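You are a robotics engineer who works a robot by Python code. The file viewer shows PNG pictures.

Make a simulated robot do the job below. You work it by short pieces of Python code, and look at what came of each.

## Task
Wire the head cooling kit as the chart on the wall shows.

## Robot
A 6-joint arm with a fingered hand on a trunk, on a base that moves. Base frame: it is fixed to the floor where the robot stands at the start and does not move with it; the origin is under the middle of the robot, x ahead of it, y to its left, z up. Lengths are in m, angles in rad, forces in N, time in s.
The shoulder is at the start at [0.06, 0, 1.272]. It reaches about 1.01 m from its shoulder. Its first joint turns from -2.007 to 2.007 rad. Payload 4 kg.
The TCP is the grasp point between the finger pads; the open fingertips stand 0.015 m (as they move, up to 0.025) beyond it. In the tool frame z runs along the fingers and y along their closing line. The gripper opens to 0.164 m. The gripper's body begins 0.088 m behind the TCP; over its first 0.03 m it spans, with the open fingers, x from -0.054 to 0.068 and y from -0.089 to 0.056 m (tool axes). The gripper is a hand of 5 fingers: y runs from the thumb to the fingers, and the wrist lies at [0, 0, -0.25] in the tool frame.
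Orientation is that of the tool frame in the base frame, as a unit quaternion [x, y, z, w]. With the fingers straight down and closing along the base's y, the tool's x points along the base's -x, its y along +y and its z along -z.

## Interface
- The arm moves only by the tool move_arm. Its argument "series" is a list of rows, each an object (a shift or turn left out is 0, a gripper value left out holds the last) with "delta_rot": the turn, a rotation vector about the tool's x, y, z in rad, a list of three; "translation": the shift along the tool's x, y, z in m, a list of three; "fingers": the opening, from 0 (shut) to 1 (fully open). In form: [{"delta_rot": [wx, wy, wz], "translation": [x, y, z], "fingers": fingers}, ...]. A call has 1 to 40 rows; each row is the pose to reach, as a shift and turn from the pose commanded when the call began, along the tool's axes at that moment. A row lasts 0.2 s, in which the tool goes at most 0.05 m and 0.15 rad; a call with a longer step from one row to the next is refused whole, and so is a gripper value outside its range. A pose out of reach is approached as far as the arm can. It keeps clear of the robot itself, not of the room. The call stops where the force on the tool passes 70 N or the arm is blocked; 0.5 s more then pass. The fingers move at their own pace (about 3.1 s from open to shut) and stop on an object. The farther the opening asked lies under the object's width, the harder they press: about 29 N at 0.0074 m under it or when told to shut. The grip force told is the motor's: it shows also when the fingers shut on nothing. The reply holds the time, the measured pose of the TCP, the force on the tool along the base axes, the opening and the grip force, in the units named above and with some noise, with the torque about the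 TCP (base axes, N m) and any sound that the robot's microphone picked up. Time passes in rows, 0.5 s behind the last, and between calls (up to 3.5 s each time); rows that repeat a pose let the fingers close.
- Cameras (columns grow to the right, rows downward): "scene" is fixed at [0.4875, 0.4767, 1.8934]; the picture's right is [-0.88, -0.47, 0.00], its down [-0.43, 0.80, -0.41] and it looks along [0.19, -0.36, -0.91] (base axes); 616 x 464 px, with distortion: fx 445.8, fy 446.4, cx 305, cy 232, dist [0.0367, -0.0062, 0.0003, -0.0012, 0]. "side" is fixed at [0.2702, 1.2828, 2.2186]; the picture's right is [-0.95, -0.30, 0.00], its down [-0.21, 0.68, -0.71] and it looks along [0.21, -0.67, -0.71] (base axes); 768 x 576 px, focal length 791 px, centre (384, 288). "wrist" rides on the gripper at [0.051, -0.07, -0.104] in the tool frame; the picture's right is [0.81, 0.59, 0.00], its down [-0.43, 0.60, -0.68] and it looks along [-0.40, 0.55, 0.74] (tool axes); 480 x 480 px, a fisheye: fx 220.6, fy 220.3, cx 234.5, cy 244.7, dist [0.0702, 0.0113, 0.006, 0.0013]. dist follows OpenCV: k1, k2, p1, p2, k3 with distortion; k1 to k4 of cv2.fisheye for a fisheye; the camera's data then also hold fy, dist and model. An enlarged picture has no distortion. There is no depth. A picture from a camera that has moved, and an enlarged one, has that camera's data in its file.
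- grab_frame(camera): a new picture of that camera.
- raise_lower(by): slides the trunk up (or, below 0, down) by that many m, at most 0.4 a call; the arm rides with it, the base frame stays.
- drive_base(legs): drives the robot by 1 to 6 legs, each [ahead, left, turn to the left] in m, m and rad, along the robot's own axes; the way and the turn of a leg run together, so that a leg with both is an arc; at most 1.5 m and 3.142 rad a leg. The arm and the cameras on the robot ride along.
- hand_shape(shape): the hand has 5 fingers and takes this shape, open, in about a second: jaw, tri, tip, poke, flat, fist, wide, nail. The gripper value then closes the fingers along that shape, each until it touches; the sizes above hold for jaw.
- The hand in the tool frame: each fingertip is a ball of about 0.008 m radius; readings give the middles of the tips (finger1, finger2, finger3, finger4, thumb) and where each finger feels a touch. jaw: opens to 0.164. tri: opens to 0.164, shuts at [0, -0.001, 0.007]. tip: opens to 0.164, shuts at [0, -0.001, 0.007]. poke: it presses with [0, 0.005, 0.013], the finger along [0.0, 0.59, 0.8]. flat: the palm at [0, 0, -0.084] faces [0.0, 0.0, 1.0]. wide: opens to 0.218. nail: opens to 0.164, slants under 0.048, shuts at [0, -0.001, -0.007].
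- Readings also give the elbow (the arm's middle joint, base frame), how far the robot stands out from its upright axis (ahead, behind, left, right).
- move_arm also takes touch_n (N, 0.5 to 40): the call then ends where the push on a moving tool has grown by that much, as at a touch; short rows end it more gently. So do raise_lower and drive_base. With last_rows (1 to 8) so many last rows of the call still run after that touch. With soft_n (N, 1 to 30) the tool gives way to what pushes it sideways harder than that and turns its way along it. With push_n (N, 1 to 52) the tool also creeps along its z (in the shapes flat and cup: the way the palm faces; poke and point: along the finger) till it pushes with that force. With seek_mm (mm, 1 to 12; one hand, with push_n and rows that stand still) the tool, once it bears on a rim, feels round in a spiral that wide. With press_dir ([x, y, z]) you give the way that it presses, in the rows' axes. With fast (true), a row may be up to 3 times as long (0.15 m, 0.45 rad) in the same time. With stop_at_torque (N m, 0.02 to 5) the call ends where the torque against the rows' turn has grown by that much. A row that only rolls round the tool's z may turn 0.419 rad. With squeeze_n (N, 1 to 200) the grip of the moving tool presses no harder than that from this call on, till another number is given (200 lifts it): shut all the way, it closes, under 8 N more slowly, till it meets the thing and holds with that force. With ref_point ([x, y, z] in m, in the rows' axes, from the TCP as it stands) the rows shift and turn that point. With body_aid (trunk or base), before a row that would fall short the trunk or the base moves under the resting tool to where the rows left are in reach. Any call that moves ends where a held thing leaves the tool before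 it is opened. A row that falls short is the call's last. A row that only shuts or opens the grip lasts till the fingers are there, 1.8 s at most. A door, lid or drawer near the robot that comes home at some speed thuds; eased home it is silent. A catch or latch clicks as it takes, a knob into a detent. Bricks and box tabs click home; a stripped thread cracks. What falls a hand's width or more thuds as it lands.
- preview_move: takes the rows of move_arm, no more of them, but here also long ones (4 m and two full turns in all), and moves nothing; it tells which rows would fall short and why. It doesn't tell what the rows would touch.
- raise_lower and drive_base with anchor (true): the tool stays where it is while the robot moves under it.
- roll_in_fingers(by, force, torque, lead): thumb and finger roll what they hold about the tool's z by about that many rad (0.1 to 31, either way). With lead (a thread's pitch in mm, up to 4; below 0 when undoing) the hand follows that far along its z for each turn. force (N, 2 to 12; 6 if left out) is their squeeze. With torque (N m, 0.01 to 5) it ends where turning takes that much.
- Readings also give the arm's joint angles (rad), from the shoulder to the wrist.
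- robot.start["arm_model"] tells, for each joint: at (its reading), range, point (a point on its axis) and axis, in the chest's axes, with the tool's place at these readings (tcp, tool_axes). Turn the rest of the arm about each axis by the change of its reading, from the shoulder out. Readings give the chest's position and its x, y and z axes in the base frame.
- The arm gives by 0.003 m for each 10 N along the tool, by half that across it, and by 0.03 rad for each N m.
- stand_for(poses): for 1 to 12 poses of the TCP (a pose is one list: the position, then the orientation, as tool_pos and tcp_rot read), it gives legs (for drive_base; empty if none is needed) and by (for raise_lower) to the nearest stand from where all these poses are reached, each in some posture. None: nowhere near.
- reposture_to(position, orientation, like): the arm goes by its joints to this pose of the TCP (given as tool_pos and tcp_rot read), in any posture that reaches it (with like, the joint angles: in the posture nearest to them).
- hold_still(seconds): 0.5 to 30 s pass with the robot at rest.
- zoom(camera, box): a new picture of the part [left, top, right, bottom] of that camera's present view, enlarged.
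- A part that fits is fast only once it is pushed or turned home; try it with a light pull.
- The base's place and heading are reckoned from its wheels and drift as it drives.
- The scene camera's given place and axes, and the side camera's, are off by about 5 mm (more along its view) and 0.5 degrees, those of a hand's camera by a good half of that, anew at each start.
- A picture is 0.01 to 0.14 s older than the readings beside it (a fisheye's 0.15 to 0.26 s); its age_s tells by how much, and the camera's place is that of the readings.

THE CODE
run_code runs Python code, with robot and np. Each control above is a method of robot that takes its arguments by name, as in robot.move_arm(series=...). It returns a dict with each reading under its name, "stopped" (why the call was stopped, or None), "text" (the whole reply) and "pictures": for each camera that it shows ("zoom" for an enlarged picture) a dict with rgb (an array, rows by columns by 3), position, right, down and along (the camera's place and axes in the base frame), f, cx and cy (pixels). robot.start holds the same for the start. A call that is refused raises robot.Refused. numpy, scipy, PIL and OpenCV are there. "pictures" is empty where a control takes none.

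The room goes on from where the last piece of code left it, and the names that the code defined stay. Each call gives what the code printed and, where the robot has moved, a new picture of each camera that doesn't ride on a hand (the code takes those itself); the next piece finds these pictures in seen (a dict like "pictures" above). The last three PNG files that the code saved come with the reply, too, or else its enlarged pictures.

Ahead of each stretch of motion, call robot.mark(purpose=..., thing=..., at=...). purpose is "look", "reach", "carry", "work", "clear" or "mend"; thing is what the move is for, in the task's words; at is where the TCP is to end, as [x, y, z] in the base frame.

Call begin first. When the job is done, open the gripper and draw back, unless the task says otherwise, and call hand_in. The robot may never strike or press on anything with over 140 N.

Request:
begin()

```text
The code runs in /workdir/runs/start0.
time_s: 0.0
tool_pos: [0.4892, -0.1744, 1.2243]
tcp_rot: [0.001, 1.0, 0.0, 0.0]
force: [-0.7, 0.2, 0.4]
torque: [0.02, 0.0, 0.0]
width: 0.1641
finger_force: 0.1
shape: jaw
fingertips: [[0.0848, -0.0289, 0.0069], [0.0533, 0.0731, 0.0075], [-0.0533, 0.0732, 0.0063], [-0.0852, -0.0273, 0.007], [0.0007, -0.0898, 0.0066]]
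joint angles: [0.389, 0.122, 0.0, 1.902, 0.0, 1.119, -1.96]
elbow: [0.1357, -0.0303, 1.6166]
trunk travel left (down, up): [-0.8, 0.19]
robot x, y, heading: [0.002, 0.0007, -0.001]
stands out: [0.585, 0.308, 0.308, 0.308]
chest position: [0.0003, 0.0015, 1.2711]
chest axes: [[1.0, 0.0, -0.001], [0.0, 1.0, -0.0003], [0.001, 0.0003, 1.0]]
at 0 s; pictures: scene, side
```

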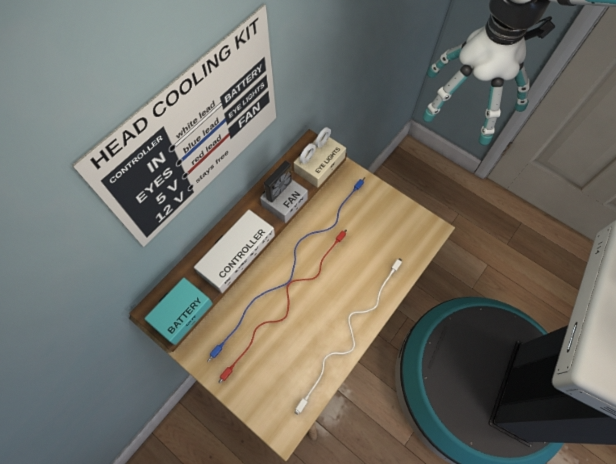

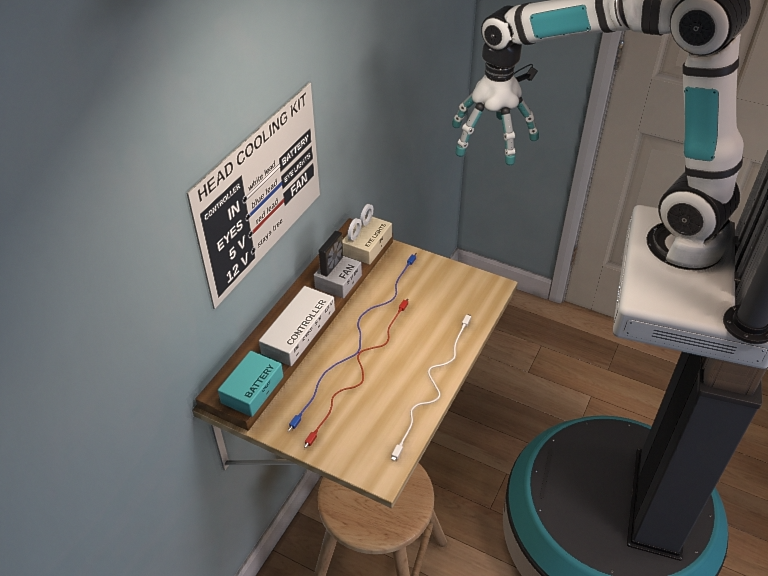

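```python
import os
from PIL import Image
print(robot.start.keys())
print(robot.start['arm_model'])
for k,v in robot.start['pictures'].items():
    print(k,{a:b for a,b in v.items() if a!='rgb'})
def sv(p,name):
    Image.fromarray(p['rgb']).save(name)
def zm(cam,box,name=None):
    r=robot.zoom(camera=cam,box=box)
    p=r['pictures']['zoom']
    if name: sv(p,name)
    return p
z1=zm('scene',[70,0,290,250],'a.png')
z2=zm('side',[200,200,420,440],'b.png')
z3=zm('scene',[130,110,380,400],'c.png')
print({a:b for a,b in z1.items() if a!='rgb'}, z1['rgb'].shape)
```

```text
dict_keys(['stopped', 'text', 'time_s', 'tool_pos', 'tcp_rot', 'force', 'torque', 'width', 'finger_force', 'shape', 'fingertips', 'joint angles', 'elbow', 'trunk travel left (down, up)', 'robot x, y, heading', 'stands out', 'chest position', 'chest axes', 'pictures', 'arm_model'])
{'at': [0.38903, 0.12165, 0.0, 1.90206, -0.00052, 1.11788, -1.95931], 'range': [[-1.95477, 1.95477], [-0.31416, 2.70526], [0.0, 0.0], [0.03491, 2.56563], [-2.86234, 2.86234], [-1.41372, 1.41372], [-3.00197, 3.00197]], 'point': [[0.0589, -0.0004, -0.0996], [0.0588, -0.0004, 0.0004], [0.0706, -0.0053, 0.1054], [0.1338, -0.0314, 0.3459], [0.2572, -0.082, 0.3244], [0.4861, -0.1757, 0.2044], [0.4861, -0.1757, 0.1344]], 'axis': [[0.001, 0.0003, -1.0], [0.3794, 0.9253, 0.0007], [0.0, 0.0, 0.0], [0.3794, 0.9253, 0.0007], [0.8324, -0.341, -0.4368], [0.3791, 0.9253, 0.0002], [0.0008, -0.0002, -1.0]], 'slides': [False, False, False, False, False, False, False], 'tcp': [0.4863, -0.1758, -0.0457], 'tool_axes': [[-1.0, 0.0004, -0.0008], [0.0004, 1.0, -0.0002], [0.0008, -0.0002, -1.0]]}
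scene {'position': array([0.4875, 0.4767, 1.8934]), 'right': array([-0.8832, -0.4691,  0.    ]), 'down': array([-0.4275,  0.8049, -0.4115]), 'along': array([ 0.193 , -0.3634, -0.9114]), 'f': 445.8, 'cx': 305.0, 'cy': 232.0, 'fy': 446.4, 'dist': array([ 0.0367, -0.0062,  0.0003, -0.0012,  0.    ]), 'model': 'radial', 'age_s': 0.049}
wrist {'position': array([ 0.4369, -0.2449,  1.3282]), 'right': array([-8.087e-01,  5.882e-01,  5.000e-04]), 'down': array([0.4333, 0.5951, 0.6769]), 'along': array([ 0.3978,  0.5476, -0.7361]), 'f': 220.6, 'cx': 234.5, 'cy': 244.7, 'fy': 220.3, 'dist': array([0.0702, 0.0113, 0.006 , 0.0013]), 'model': 'fisheye', 'age_s': 0.175}
side {'position': array([0.2702, 1.2828, 2.2186]), 'right': array([-0.9537, -0.3006,  0.    ]), 'down': array([-0.2129,  0.6753, -0.7061]), 'along': array([ 0.2123, -0.6735, -0.7081]), 'f': 791.3, 'cx': 384.0, 'cy': 288.0, 'age_s': 0.101}
{'position': array([0.4875, 0.4767, 1.8934]), 'right': array([-0.8832, -0.4691,  0.    ]), 'down': array([-0.4275,  0.8049, -0.4115]), 'along': array([ 0.193 , -0.3634, -0.9114]), 'f': 831.8, 'cx': 538.3, 'cy': 428.3, 'age_s': 0.049} (462, 616, 3)
at 0 s; pictures: a.png, b.png, c.png
```

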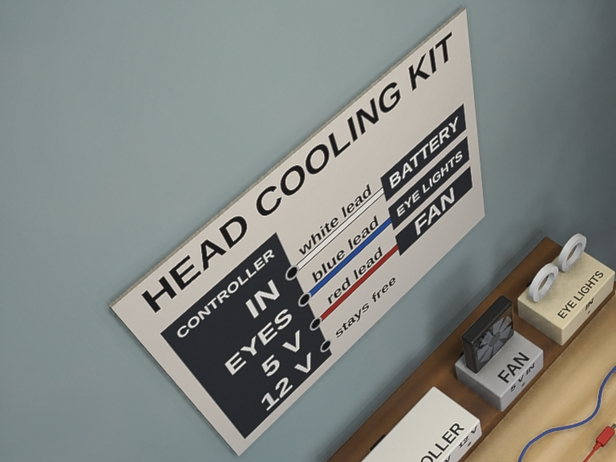

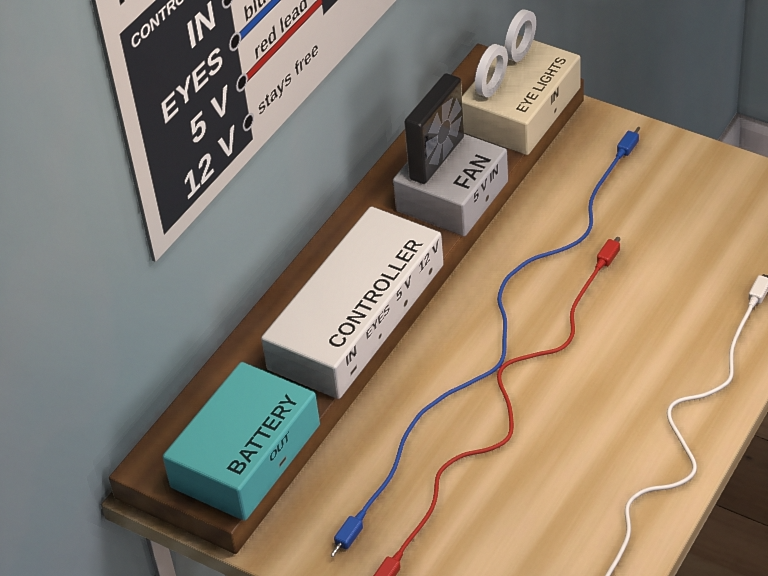

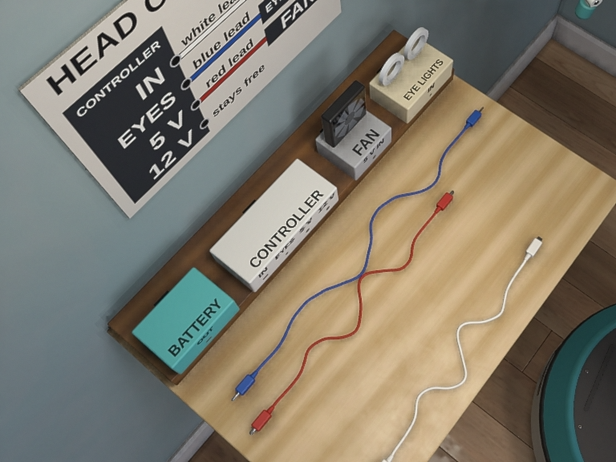

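```python
Z={}
Z['side_bat']=zm('side',[200,330,328,426],'a.png')
Z['side_con']=zm('side',[250,280,378,376],'b.png')
Z['side_fan']=zm('side',[310,210,438,306],'c.png')
```

```text
at 0 s; pictures: a.png, b.png, c.png
```

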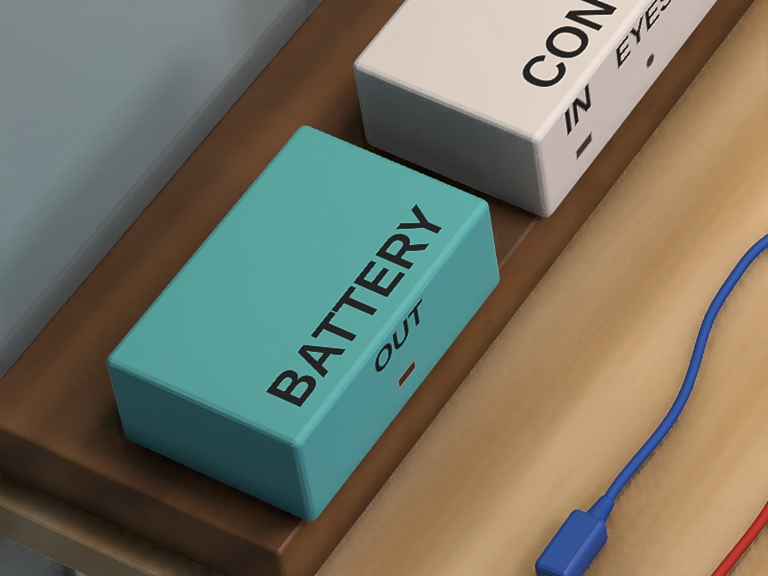

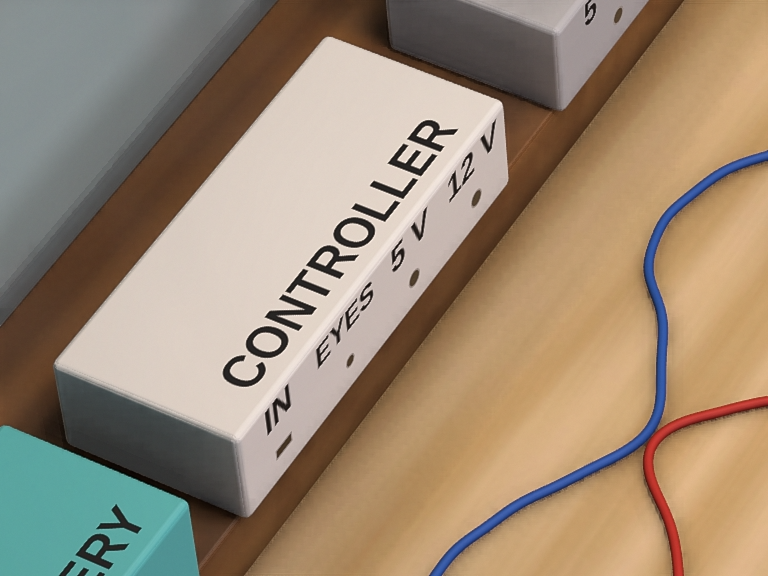

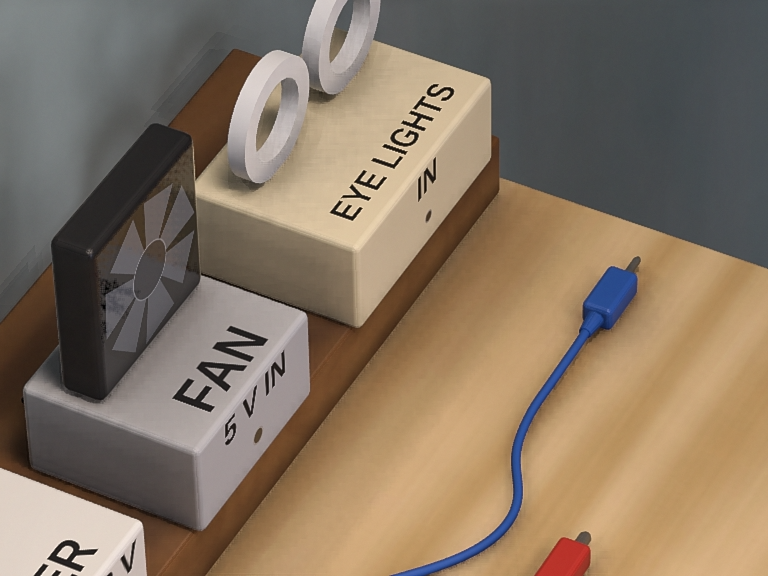

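```python
Z['side_p1']=zm('side',[270,385,398,481],'a.png')
Z['side_p2']=zm('side',[370,240,498,336],'b.png')
Z['side_p3']=zm('side',[340,400,468,496],'c.png')
```

```text
at 0 s; pictures: a.png, b.png, c.png
```

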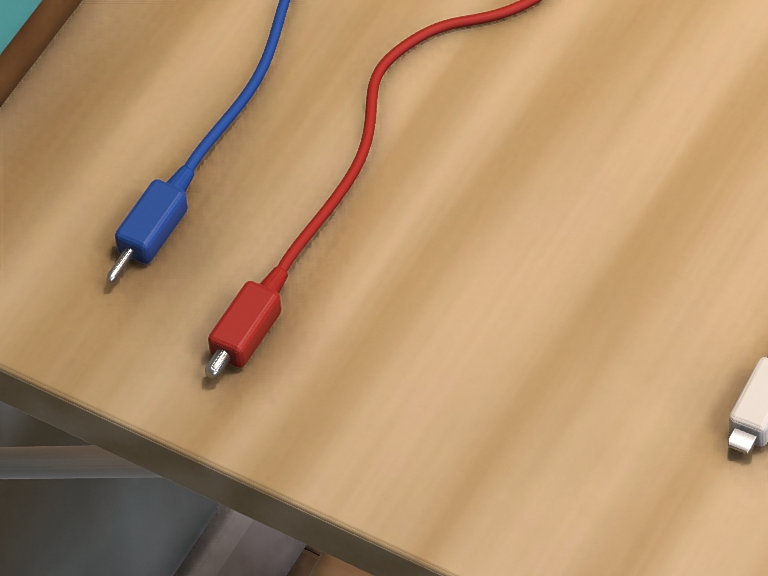

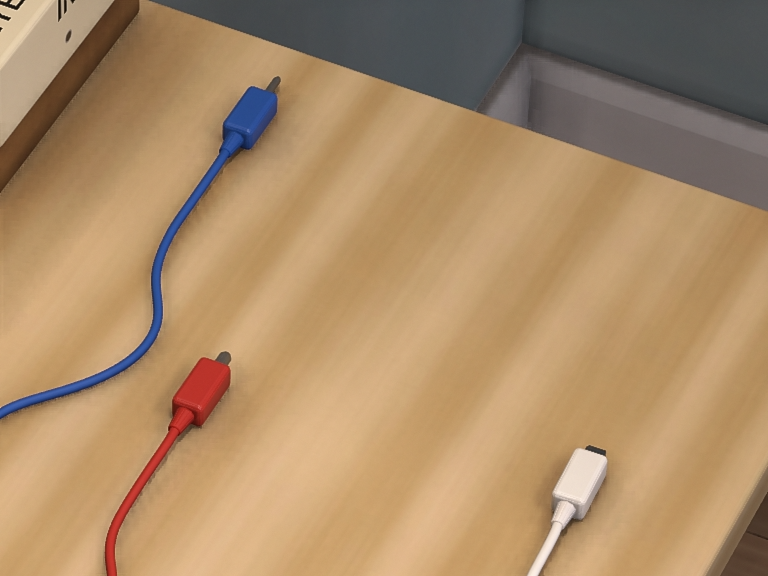

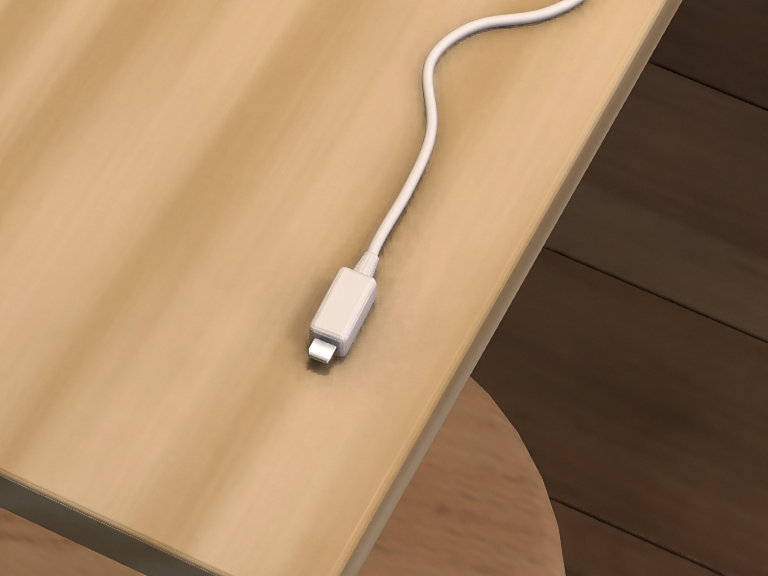

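```python
Z['sc_p1']=zm('scene',[170,325,272,402],'a.png')
Z['sc_p2']=zm('scene',[300,170,402,247],'b.png')
Z['sc_p3']=zm('scene',[250,365,352,442],'c.png')
```

```text
at 0 s; pictures: a.png, b.png, c.png
```

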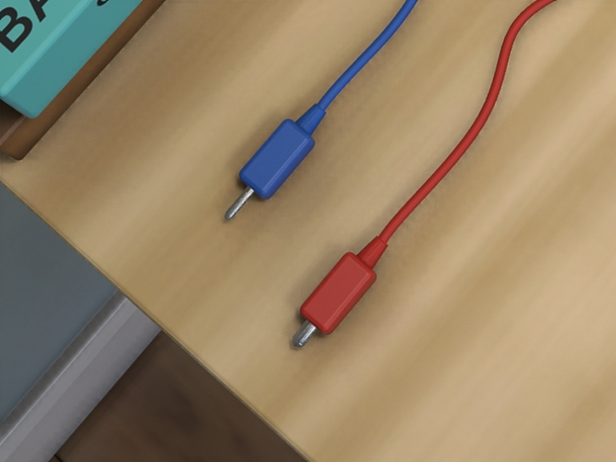

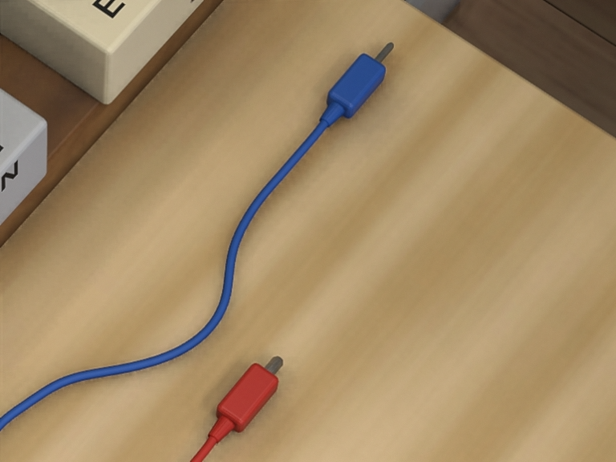

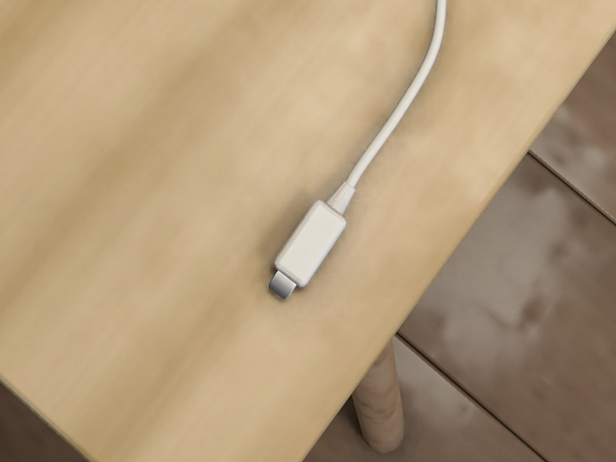

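```python
Z['sc_bat']=zm('scene',[130,275,232,352],'a.png')
Z['sc_con']=zm('scene',[185,212,287,289],'b.png')
Z['sc_fan']=zm('scene',[255,140,357,217],'c.png')
```

```text
at 0 s; pictures: a.png, b.png, c.png
```

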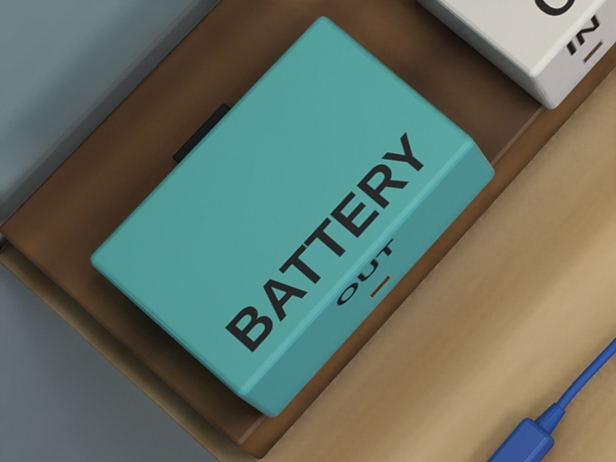

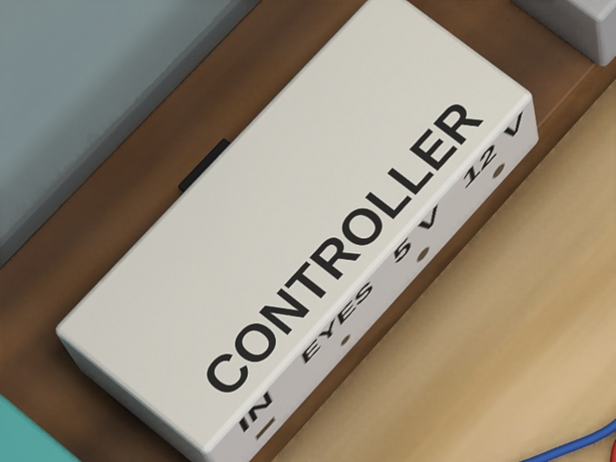

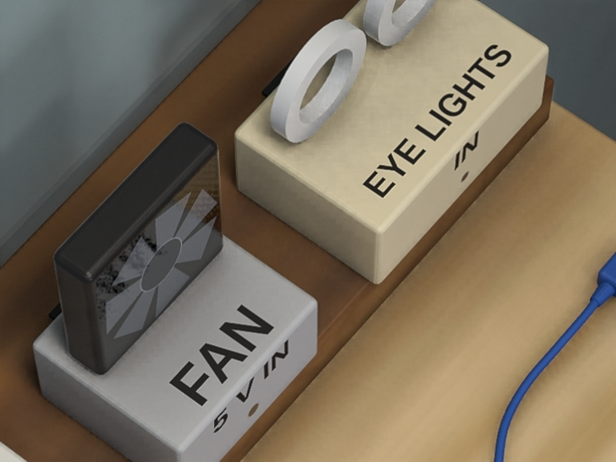

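```python
r=robot.grab_frame(camera='wrist'); W0=r['pictures']['wrist']
Image.fromarray(W0['rgb']).resize((960,960),Image.LANCZOS).save('a.png')
Z['sc_p4']=zm('scene',[360,210,462,287],'b.png')
Z['side_p4']=zm('side',[420,260,548,356],'c.png')
```

```text
at 0 s; pictures: a.png, b.png, c.png
```

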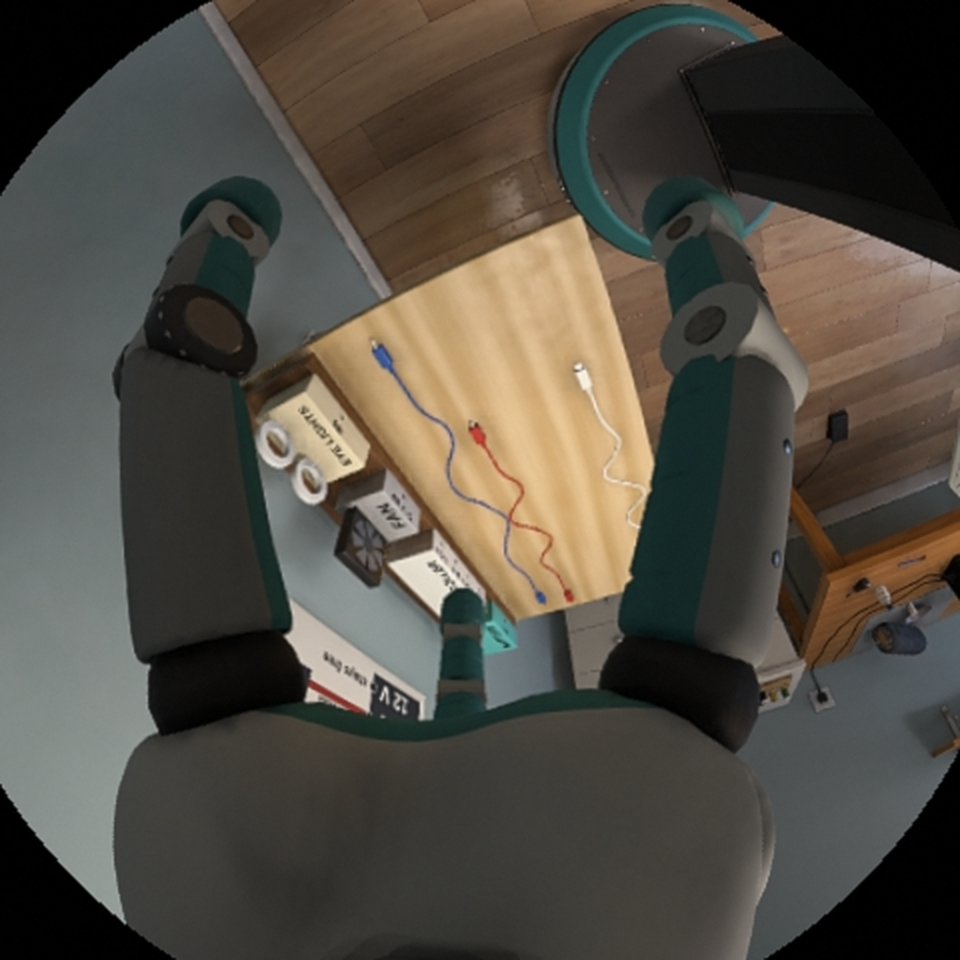

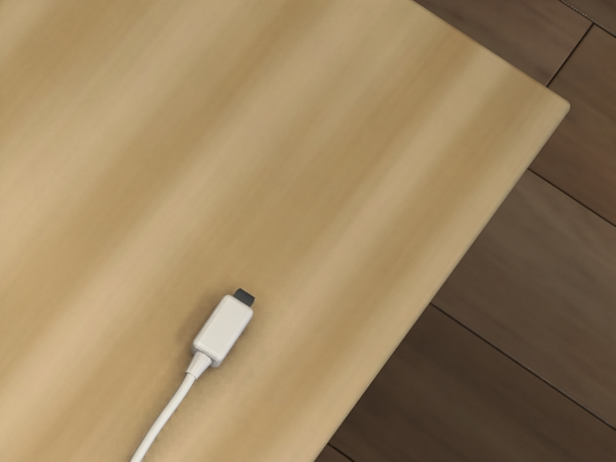

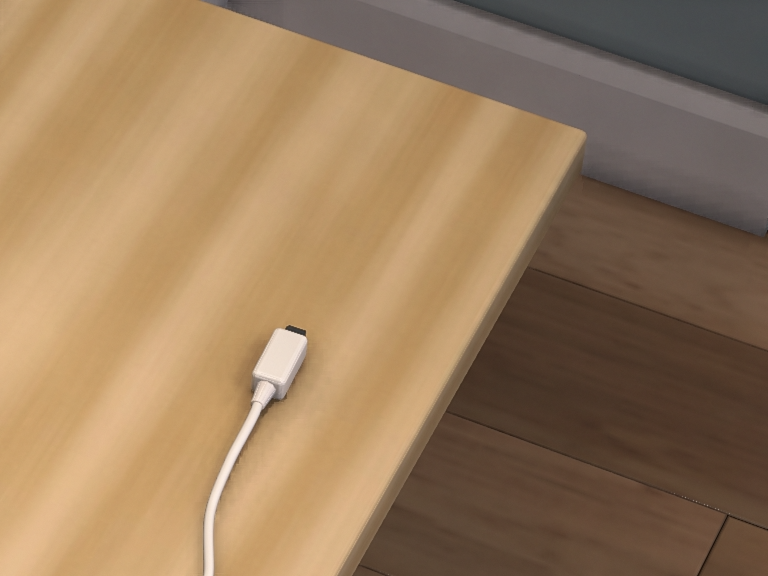

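```python
import cv2
from scipy.spatial.transform import Rotation as Rot
from scipy.optimize import least_squares
def axes(p): return np.array([p['right'],p['down'],p['along']])
def raycam(p,uv):
    u,v=uv
    f=p['f']; fy=p.get('fy',f)
    if p.get('model')=='fisheye':
        xd=(u-p['cx'])/f; yd=(v-p['cy'])/fy
        td=np.hypot(xd,yd); k=p['dist']; t=td
        for i in range(30):
            g=t*(1+k[0]*t**2+k[1]*t**4+k[2]*t**6+k[3]*t**8)-td
            dg=1+3*k[0]*t**2+5*k[1]*t**4+7*k[2]*t**6+9*k[3]*t**8
            t-=g/dg
        s=np.sin(t)/max(td,1e-9)
        return np.array([xd*s,yd*s,np.cos(t)])
    if p.get('model')=='radial':
        K=np.array([[f,0,p['cx']],[0,fy,p['cy']],[0,0,1]])
        x,y=cv2.undistortPoints(np.array([[[u,v]]],float),K,p['dist'])[0,0]
    else:
        x=(u-p['cx'])/f; y=(v-p['cy'])/fy
    d=np.array([x,y,1.]); return d/np.linalg.norm(d)
def ray(p,uv):
    d=axes(p).T@raycam(p,uv); return np.array(p['position']),d/np.linalg.norm(d)
def proj(p,X):
    c=axes(p)@(np.array(X)-p['position'])
    f=p['f']; fy=p.get('fy',f)
    if p.get('model')=='fisheye':
        r=np.hypot(c[0],c[1]); t=np.arctan2(r,c[2]); k=p['dist']
        td=t*(1+k[0]*t**2+k[1]*t**4+k[2]*t**6+k[3]*t**8)
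        return np.array([p['cx']+f*td*c[0]/r,p['cy']+fy*td*c[1]/r])
    if p.get('model')=='radial':
        K=np.array([[f,0,p['cx']],[0,fy,p['cy']],[0,0,1]])
        return cv2.projectPoints(c.reshape(1,3),np.zeros(3),np.zeros(3),K,p['dist'])[0][0,0]
    return np.array([p['cx']+f*c[0]/c[2],p['cy']+fy*c[1]/c[2]])
def tri(obs):
    A=np.zeros((3,3)); b=np.zeros(3); rs=[]
    for p,uv in obs:
        o,d=ray(p,uv); M=np.eye(3)-np.outer(d,d); A+=M; b+=M@o; rs.append((o,M))
    X=np.linalg.solve(A,b)
    return X,[np.linalg.norm(M@(X-o)) for o,M in rs]
def onz(p,uv,z):
    o,d=ray(p,uv); return o+d*(z-o[2])/d[2]
C={
'bat':[('side_bat',(407,374)),('sc_bat',(380,286))],
'IN':[('side_con',(284,446)),('sc_con',(265,429))],
'EYES':[('side_con',(350,360)),('sc_con',(345,340))],
'5V':[('side_con',(414,277)),('sc_con',(423,254))],
'12V':[('side_con',(476,198)),('sc_con',(498,171))],
'fan':[('side_fan',(258,435)),('sc_fan',(253,409))],
'eye':[('side_fan',(429,216)),('sc_fan',(465,176))],
'bLtip':[('side_p1',(110,284)),('sc_p1',(228,218))],
'bLtail':[('side_p1',(189,168)),('sc_p1',(321,107))],
'rLtip':[('side_p1',(212,374)),('sc_p1',(297,345))],
'rLtail':[('side_p1',(282,270)),('sc_p1',(383,240))],
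'bRtip':[('side_p2',(277,78)),('sc_p2',(391,44))],
'bRtail':[('side_p2',(226,152)),('sc_p2',(325,122))],
'rRtip':[('side_p2',(226,354)),('sc_p2',(278,359))],
'rRtail':[('side_p2',(175,429)),('sc_p2',(213,438))],
'wLtip':[('side_p3',(319,359)),('sc_p3',(277,295))],
'wLtail':[('side_p3',(373,254)),('sc_p3',(350,185))],
'wRtip':[('side_p4',(297,328)),('sc_p4',(247,293))],
'wRtail':[('side_p4',(258,402)),('sc_p4',(191,373))],
'tabRF':[('side_p4',(586,133)),('sc_p4',(570,104))],
'batTFL':[('side_bat',(298,444)),('sc_bat',(243,395))],
'batTBL':[('side_bat',(108,362)),('sc_bat',(91,260))],
'batTBR':[('side_bat',(304,125)),('sc_bat',(323,16))],
'batTFR':[('side_bat',(488,202)),('sc_bat',(472,139))],
'batBFL':[('side_bat',(314,521)),('sc_bat',(275,417))],
'conTFR':[('side_con',(502,101)),('sc_con',(531,93))],
'conTBL':[('side_con',(55,364)),('sc_con',(56,330))],
'eyeTFR':[('side_fan',(491,79)),('sc_fan',(548,46))],
'eyeTFL':[('side_fan',(357,248)),('sc_fan',(378,231))],
'eyeBFL':[('side_fan',(358,327)),('sc_fan',(377,284))],
}
np.set_printoptions(precision=4,suppress=True,linewidth=150)
P={}
for k,o in C.items():
    X,e=tri([(Z[a],uv) for a,uv in o]); P[k]=X; print(k,X,np.round(e,4))
```

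```text
bat [0.8092 0.3927 0.8992] [0.0048 0.0048]
IN [0.7883 0.2787 0.8996] [0.004 0.004]
EYES [0.7802 0.233  0.8995] [0.0037 0.0037]
5V [0.772  0.1875 0.8996] [0.0033 0.0033]
12V [0.7639 0.1422 0.8992] [0.0032 0.0032]
fan [0.7444 0.0314 0.8981] [0.0025 0.0025]
eye [ 0.7181 -0.112   0.898 ] [0.0016 0.0016]
bLtip [0.7456 0.446  0.856 ] [0.005 0.005]
bLtail [0.7361 0.3953 0.8601] [0.0048 0.0048]
rLtip [0.6976 0.472  0.8601] [0.0051 0.0051]
rLtail [0.6898 0.4257 0.8601] [0.0048 0.0048]
bRtip [ 0.6387 -0.1536  0.8596] [0.0012 0.0012]
bRtail [ 0.6472 -0.104   0.859 ] [0.0017 0.0017]
rRtip [0.6146 0.0099 0.8603] [0.0024 0.0024]
rRtail [0.6225 0.0554 0.8604] [0.0027 0.0027]
wLtip [0.5188 0.4491 0.8627] [0.0047 0.0047]
wLtail [0.5132 0.4046 0.8631] [0.0046 0.0046]
wRtip [0.4612 0.0185 0.8631] [0.0022 0.0022]
wRtail [0.4672 0.0609 0.8629] [0.0027 0.0027]
tabRF [ 0.3738 -0.1278  0.8579] [0.0017 0.0017]
batTFL [0.8205 0.4504 0.9288] [0.0049 0.0049]
batTBL [0.8978 0.4364 0.9266] [0.0051 0.0051]
batTBR [0.8769 0.3198 0.9268] [0.0043 0.0043]
batTFR [0.8008 0.3334 0.9271] [0.0046 0.0046]
batBFL [0.8206 0.4503 0.885 ] [0.0051 0.0051]
conTFR [0.7613 0.1164 0.9276] [0.003 0.003]
conTBL [0.8708 0.2884 0.9274] [0.0042 0.0042]
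eyeTFR [ 0.7092 -0.1705  0.9271] [0.0015 0.0015]
eyeTFL [ 0.7304 -0.053   0.9283] [0.0023 0.0023]
eyeBFL [ 0.7302 -0.0534  0.8842] [0.0019 0.0019]
at 0 s; pictures: none, as the robot has not moved
```

```python
Z['side_stool']=zm('side',[280,396,520,576],'a.png')
Z['side_hand0']=zm('side',[420,40,588,166],'b.png')
Z['sc_hand0']=zm('scene',[400,0,600,150],'c.png')
S0=robot.start['pictures']
for uv in [(391,502),(517,283),(194,410)]: print(onz(S0['side'],uv,0.854))
for uv in [(286,460),(454,228),(130,317)]: print(onz(S0['scene'],uv,0.854))
for z in [0.42,0.45,0.5]: print(onz(S0['side'],(376,505),z),onz(S0['side'],(435,505),z))
print(onz(S0['side'],(443,543),0))
print(onz(Z['sc_p3'],(381,440),0))
```

```text
[0.4922 0.5337 0.854 ]
[ 0.3737 -0.1296  0.854 ]
[0.9525 0.4523 0.854 ]
[0.5003 0.5356 0.854 ]
[ 0.3758 -0.1267  0.854 ]
[0.9668 0.4465 0.854 ]
[0.5964 0.3149 0.42  ] [0.4546 0.2702 0.42  ]
[0.591 0.331 0.45 ] [0.4515 0.2871 0.45  ]
[0.5819 0.3579 0.5   ] [0.4464 0.3152 0.5   ]
[0.4423 0.1487 0.    ]
[0.4541 0.4723 0.    ]
at 0 s; pictures: a.png, b.png, c.png
```

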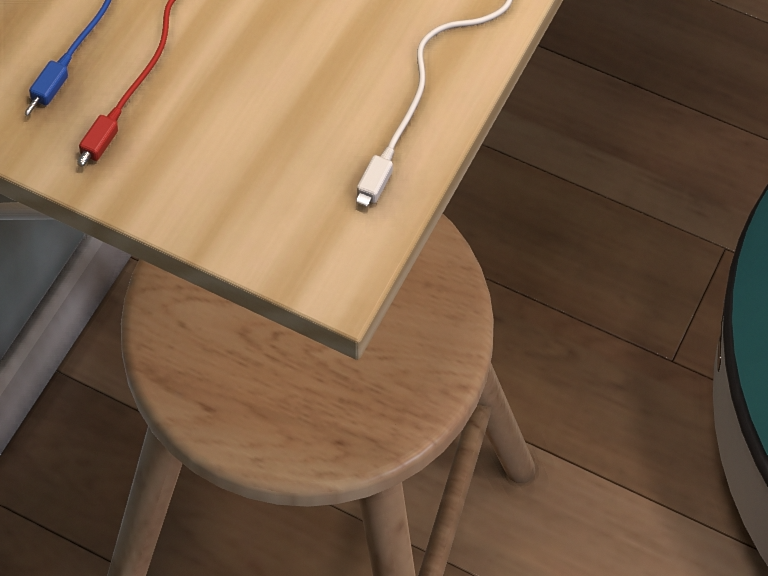

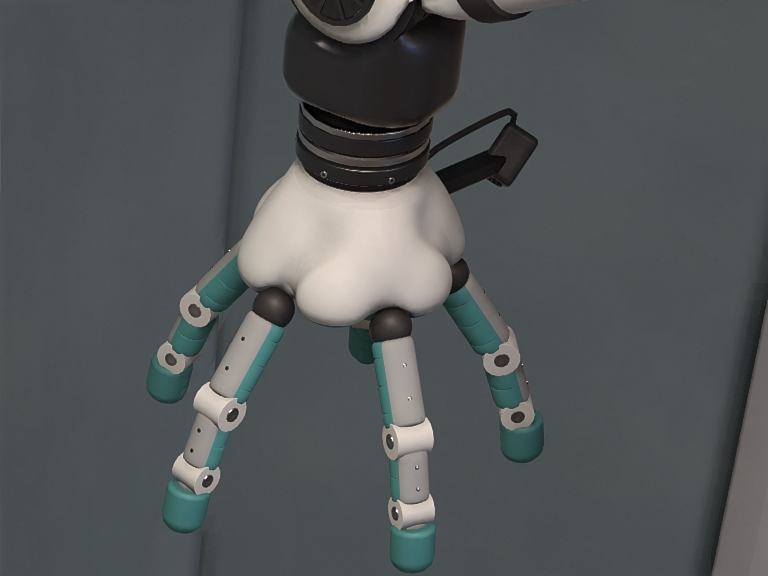

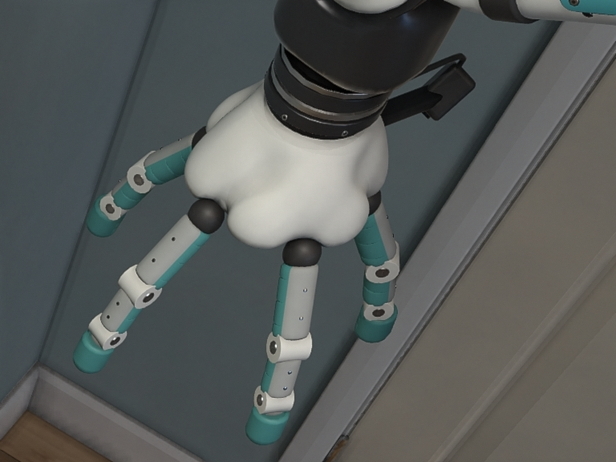

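```python
robot.mark(purpose='reach',thing='plug of the blue lead',at=[0.643,-0.13,0.87])
r=robot.hand_shape(shape='nail'); print(r['text'])
Z['side_hand1']=zm('side',[420,40,588,166],'b.png')
Z['sc_hand1']=zm('scene',[400,0,600,150],'c.png')
r1=robot.grab_frame(camera='wrist'); W1=r1['pictures']['wrist']
Image.fromarray(W1['rgb']).resize((960,960),Image.LANCZOS).save('a.png')
```

```text
time_s: 0.9
tool_pos: [0.4895, -0.1745, 1.2245]
tcp_rot: [0.001, 1.0, -0.001, 0.0]
force: [-0.3, -1.5, 0.1]
torque: [0.0, 0.03, -0.02]
width: 0.1641
finger_force: 0.0
shape: nail
fingertips: [[0.1121, -0.0353, -0.009], [0.0533, 0.0731, 0.0075], [-0.0533, 0.0732, 0.0063], [-0.1127, -0.0358, -0.0088], [0.0007, -0.0898, 0.0066]]
joint angles: [0.389, 0.122, 0.0, 1.901, -0.002, 1.119, -1.958]
elbow: [0.1371, -0.0289, 1.6175]
trunk travel left (down, up): [-0.8, 0.19]
robot x, y, heading: [0.002, 0.0007, -0.001]
stands out: [0.614, 0.308, 0.308, 0.308]
chest position: [0.0003, 0.0015, 1.2711]
chest axes: [[1.0, 0.0, -0.001], [0.0, 1.0, -0.0003], [0.001, 0.0003, 1.0]]
at 1 s; pictures: scene, side, b.png, c.png, a.png
```

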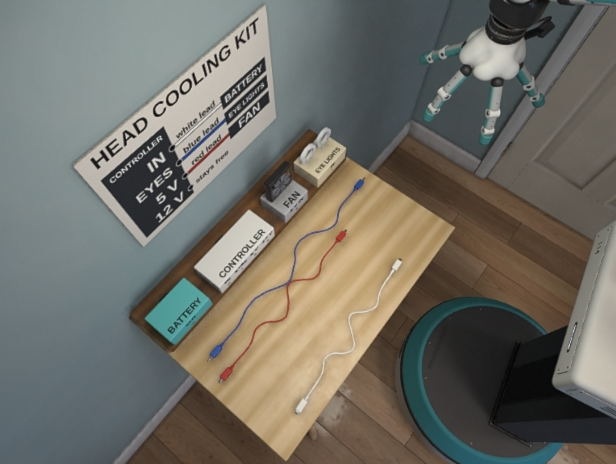

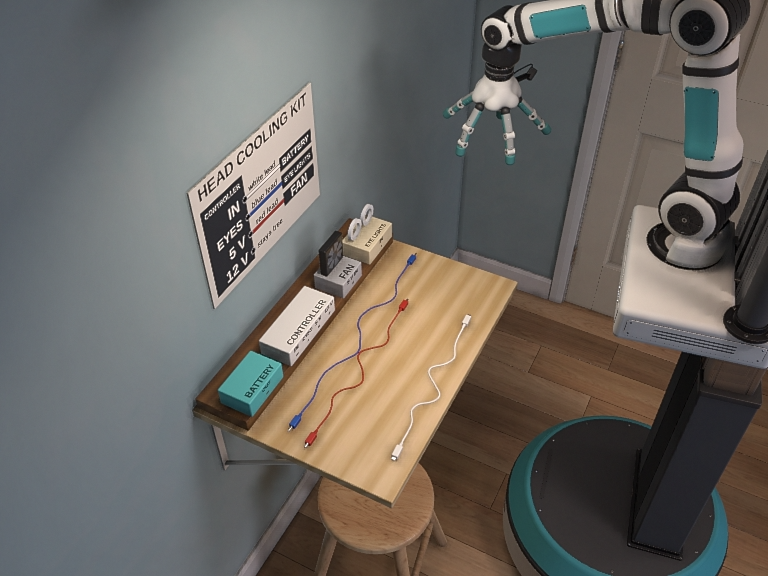

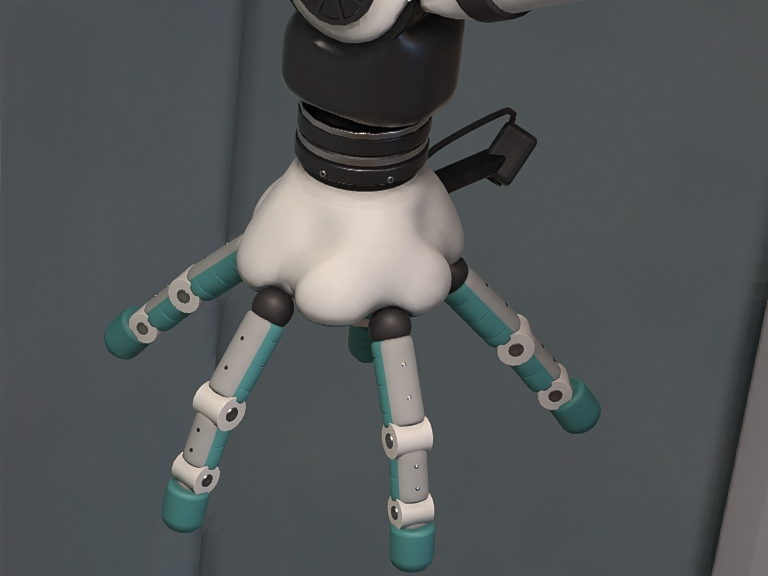

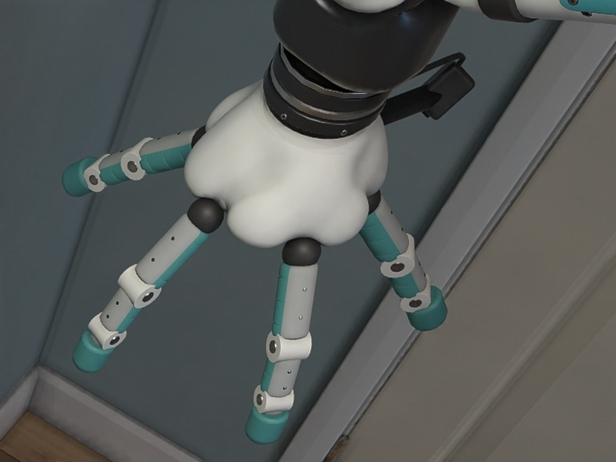

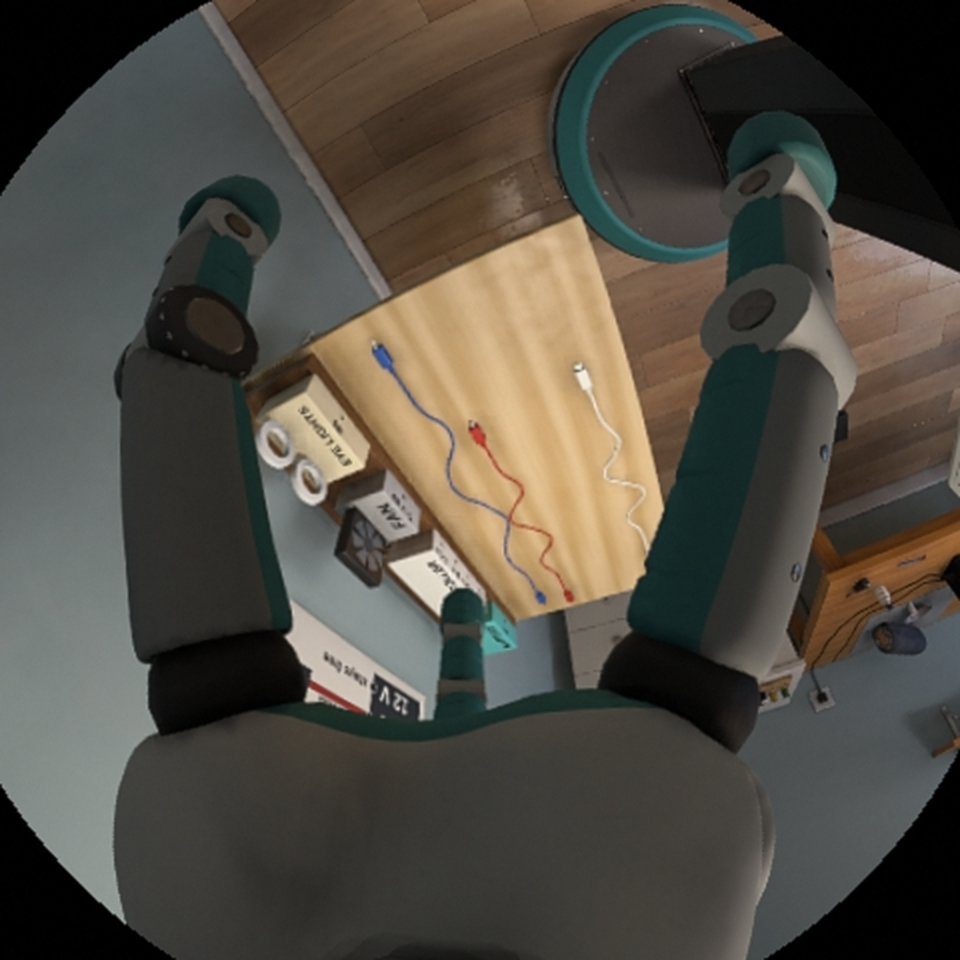

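```python
def crop(p,c,half,scale,name=None,pts=None):
    im=p['rgb']; x0=int(c[0]-half); y0=int(c[1]-half)
    I=Image.fromarray(im).crop((x0,y0,x0+2*half,y0+2*half)).resize((2*half*scale,)*2,Image.BICUBIC)
    A=np.array(I)
    if pts is not None:
        for q in pts:
            cv2.circle(A,(int((q[0]-x0+.5)*scale),int((q[1]-y0+.5)*scale)),2,(0,255,0),-1)
    if name: Image.fromarray(A).save(name)
    return A
A=np.hstack([crop(Z['side_p1'],(245,325),70,5),crop(Z['sc_p1'],(338,292),70,5)])
Image.fromarray(A).save('a.png')
A=np.hstack([crop(Z['side_p3'],(343,310),70,5),crop(Z['sc_p3'],(312,243),70,5)])
Image.fromarray(A).save('b.png')
for k,o in {'fanTFL':[('side_fan',(93,254)),('sc_fan',(92,282))],'fanTFR':[('side_fan',(192,136)),('sc_fan',(217,143))],'fanTBL':[('side_fan',(52,242)),('sc_fan',(55,256))],'fanBFL':[('side_fan',(101,400)),('sc_fan',(103,374))],'ringtop':[('side_fan',(272,58)),('sc_fan',(320,40))],'boardTFR':[('side_fan',(498,138)),('sc_fan',(553,79))]}.items():
    X,e=tri([(Z[a],uv) for a,uv in o]); P[k]=X
nn=np.array([np.cos(np.radians(-10.23)),np.sin(np.radians(-10.23)),0]); ll=np.array([-nn[1],nn[0],0])
for k,X in P.items():
    d=X-P['fan']; print(k,round(d@nn,4),round(d@ll,4),round(d[2],4))
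def RH(h,t=0):
    f=np.array([np.cos(h),np.sin(h),0]); up=np.array([0,0,1.])
    z=-up*np.cos(t)+f*np.sin(t); x=-(f*np.cos(t)+up*np.sin(t)); y=np.cross(z,x)
    return np.column_stack([x,y,z])
def pose(p,R): return list(map(float,p))+list(map(float,Rot.from_matrix(R).as_quat()))
h0=np.radians(-10.23)
ps=[pose(P[k]-0.015*nn,RH(h0,0.1)) for k in ['bat','IN','EYES','5V','fan','eye']]
for k in ['bL','rL','bR','rR','wL','wR']:
    d=P[k+'tip']-P[k+'tail']; ps.append(pose((P[k+'tip']+P[k+'tail'])/2,RH(np.arctan2(d[1],d[0]))))
print(robot.stand_for(poses=ps)['text'])
```

```text
bat -0.0004 0.367 0.0012
IN -0.0008 0.2511 0.0015
EYES -0.0006 0.2048 0.0015
5V -0.0006 0.1585 0.0015
12V -0.0005 0.1125 0.0011
fan 0.0 0.0 0.0
eye -0.0004 -0.1458 -0.0001
bLtip -0.0724 0.4082 -0.0421
bLtail -0.0728 0.3567 -0.038
rLtip -0.1243 0.4253 -0.0379
rLtail -0.1238 0.3783 -0.038
bRtip -0.0712 -0.2008 -0.0384
bRtail -0.0716 -0.1505 -0.0391
rRtip -0.1239 -0.0442 -0.0378
rRtail -0.1243 0.0019 -0.0376
wLtip -0.2962 0.371 -0.0354
wLtail -0.2938 0.3262 -0.0349
wRtip -0.2764 -0.063 -0.0349
wRtail -0.2781 -0.0202 -0.0352
tabRF -0.3365 -0.2225 -0.0402
batTFL 0.0005 0.4259 0.0307
batTBL 0.079 0.4258 0.0285
batTBR 0.0792 0.3073 0.0287
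batTFR 0.0018 0.3072 0.029
batBFL 0.0006 0.4258 -0.0131
conTFR 0.0015 0.0866 0.0295
conTBL 0.0788 0.2753 0.0293
eyeTFR 0.0013 -0.205 0.029
eyeTFL 0.0012 -0.0856 0.0302
eyeBFL 0.0011 -0.086 -0.0139
fanTFL 0.0456 0.0387 0.1092
fanTFR 0.0487 -0.0409 0.1054
fanTBL 0.0648 0.0376 0.1064
fanBFL 0.0481 0.0372 0.0298
ringtop 0.054 -0.1132 0.0888
boardTFR 0.0053 -0.2205 -0.0174
legs: [[0.075, 0.225, 0.0]]
by: -0.1
at 1 s; pictures: scene, side, a.png, b.png
```

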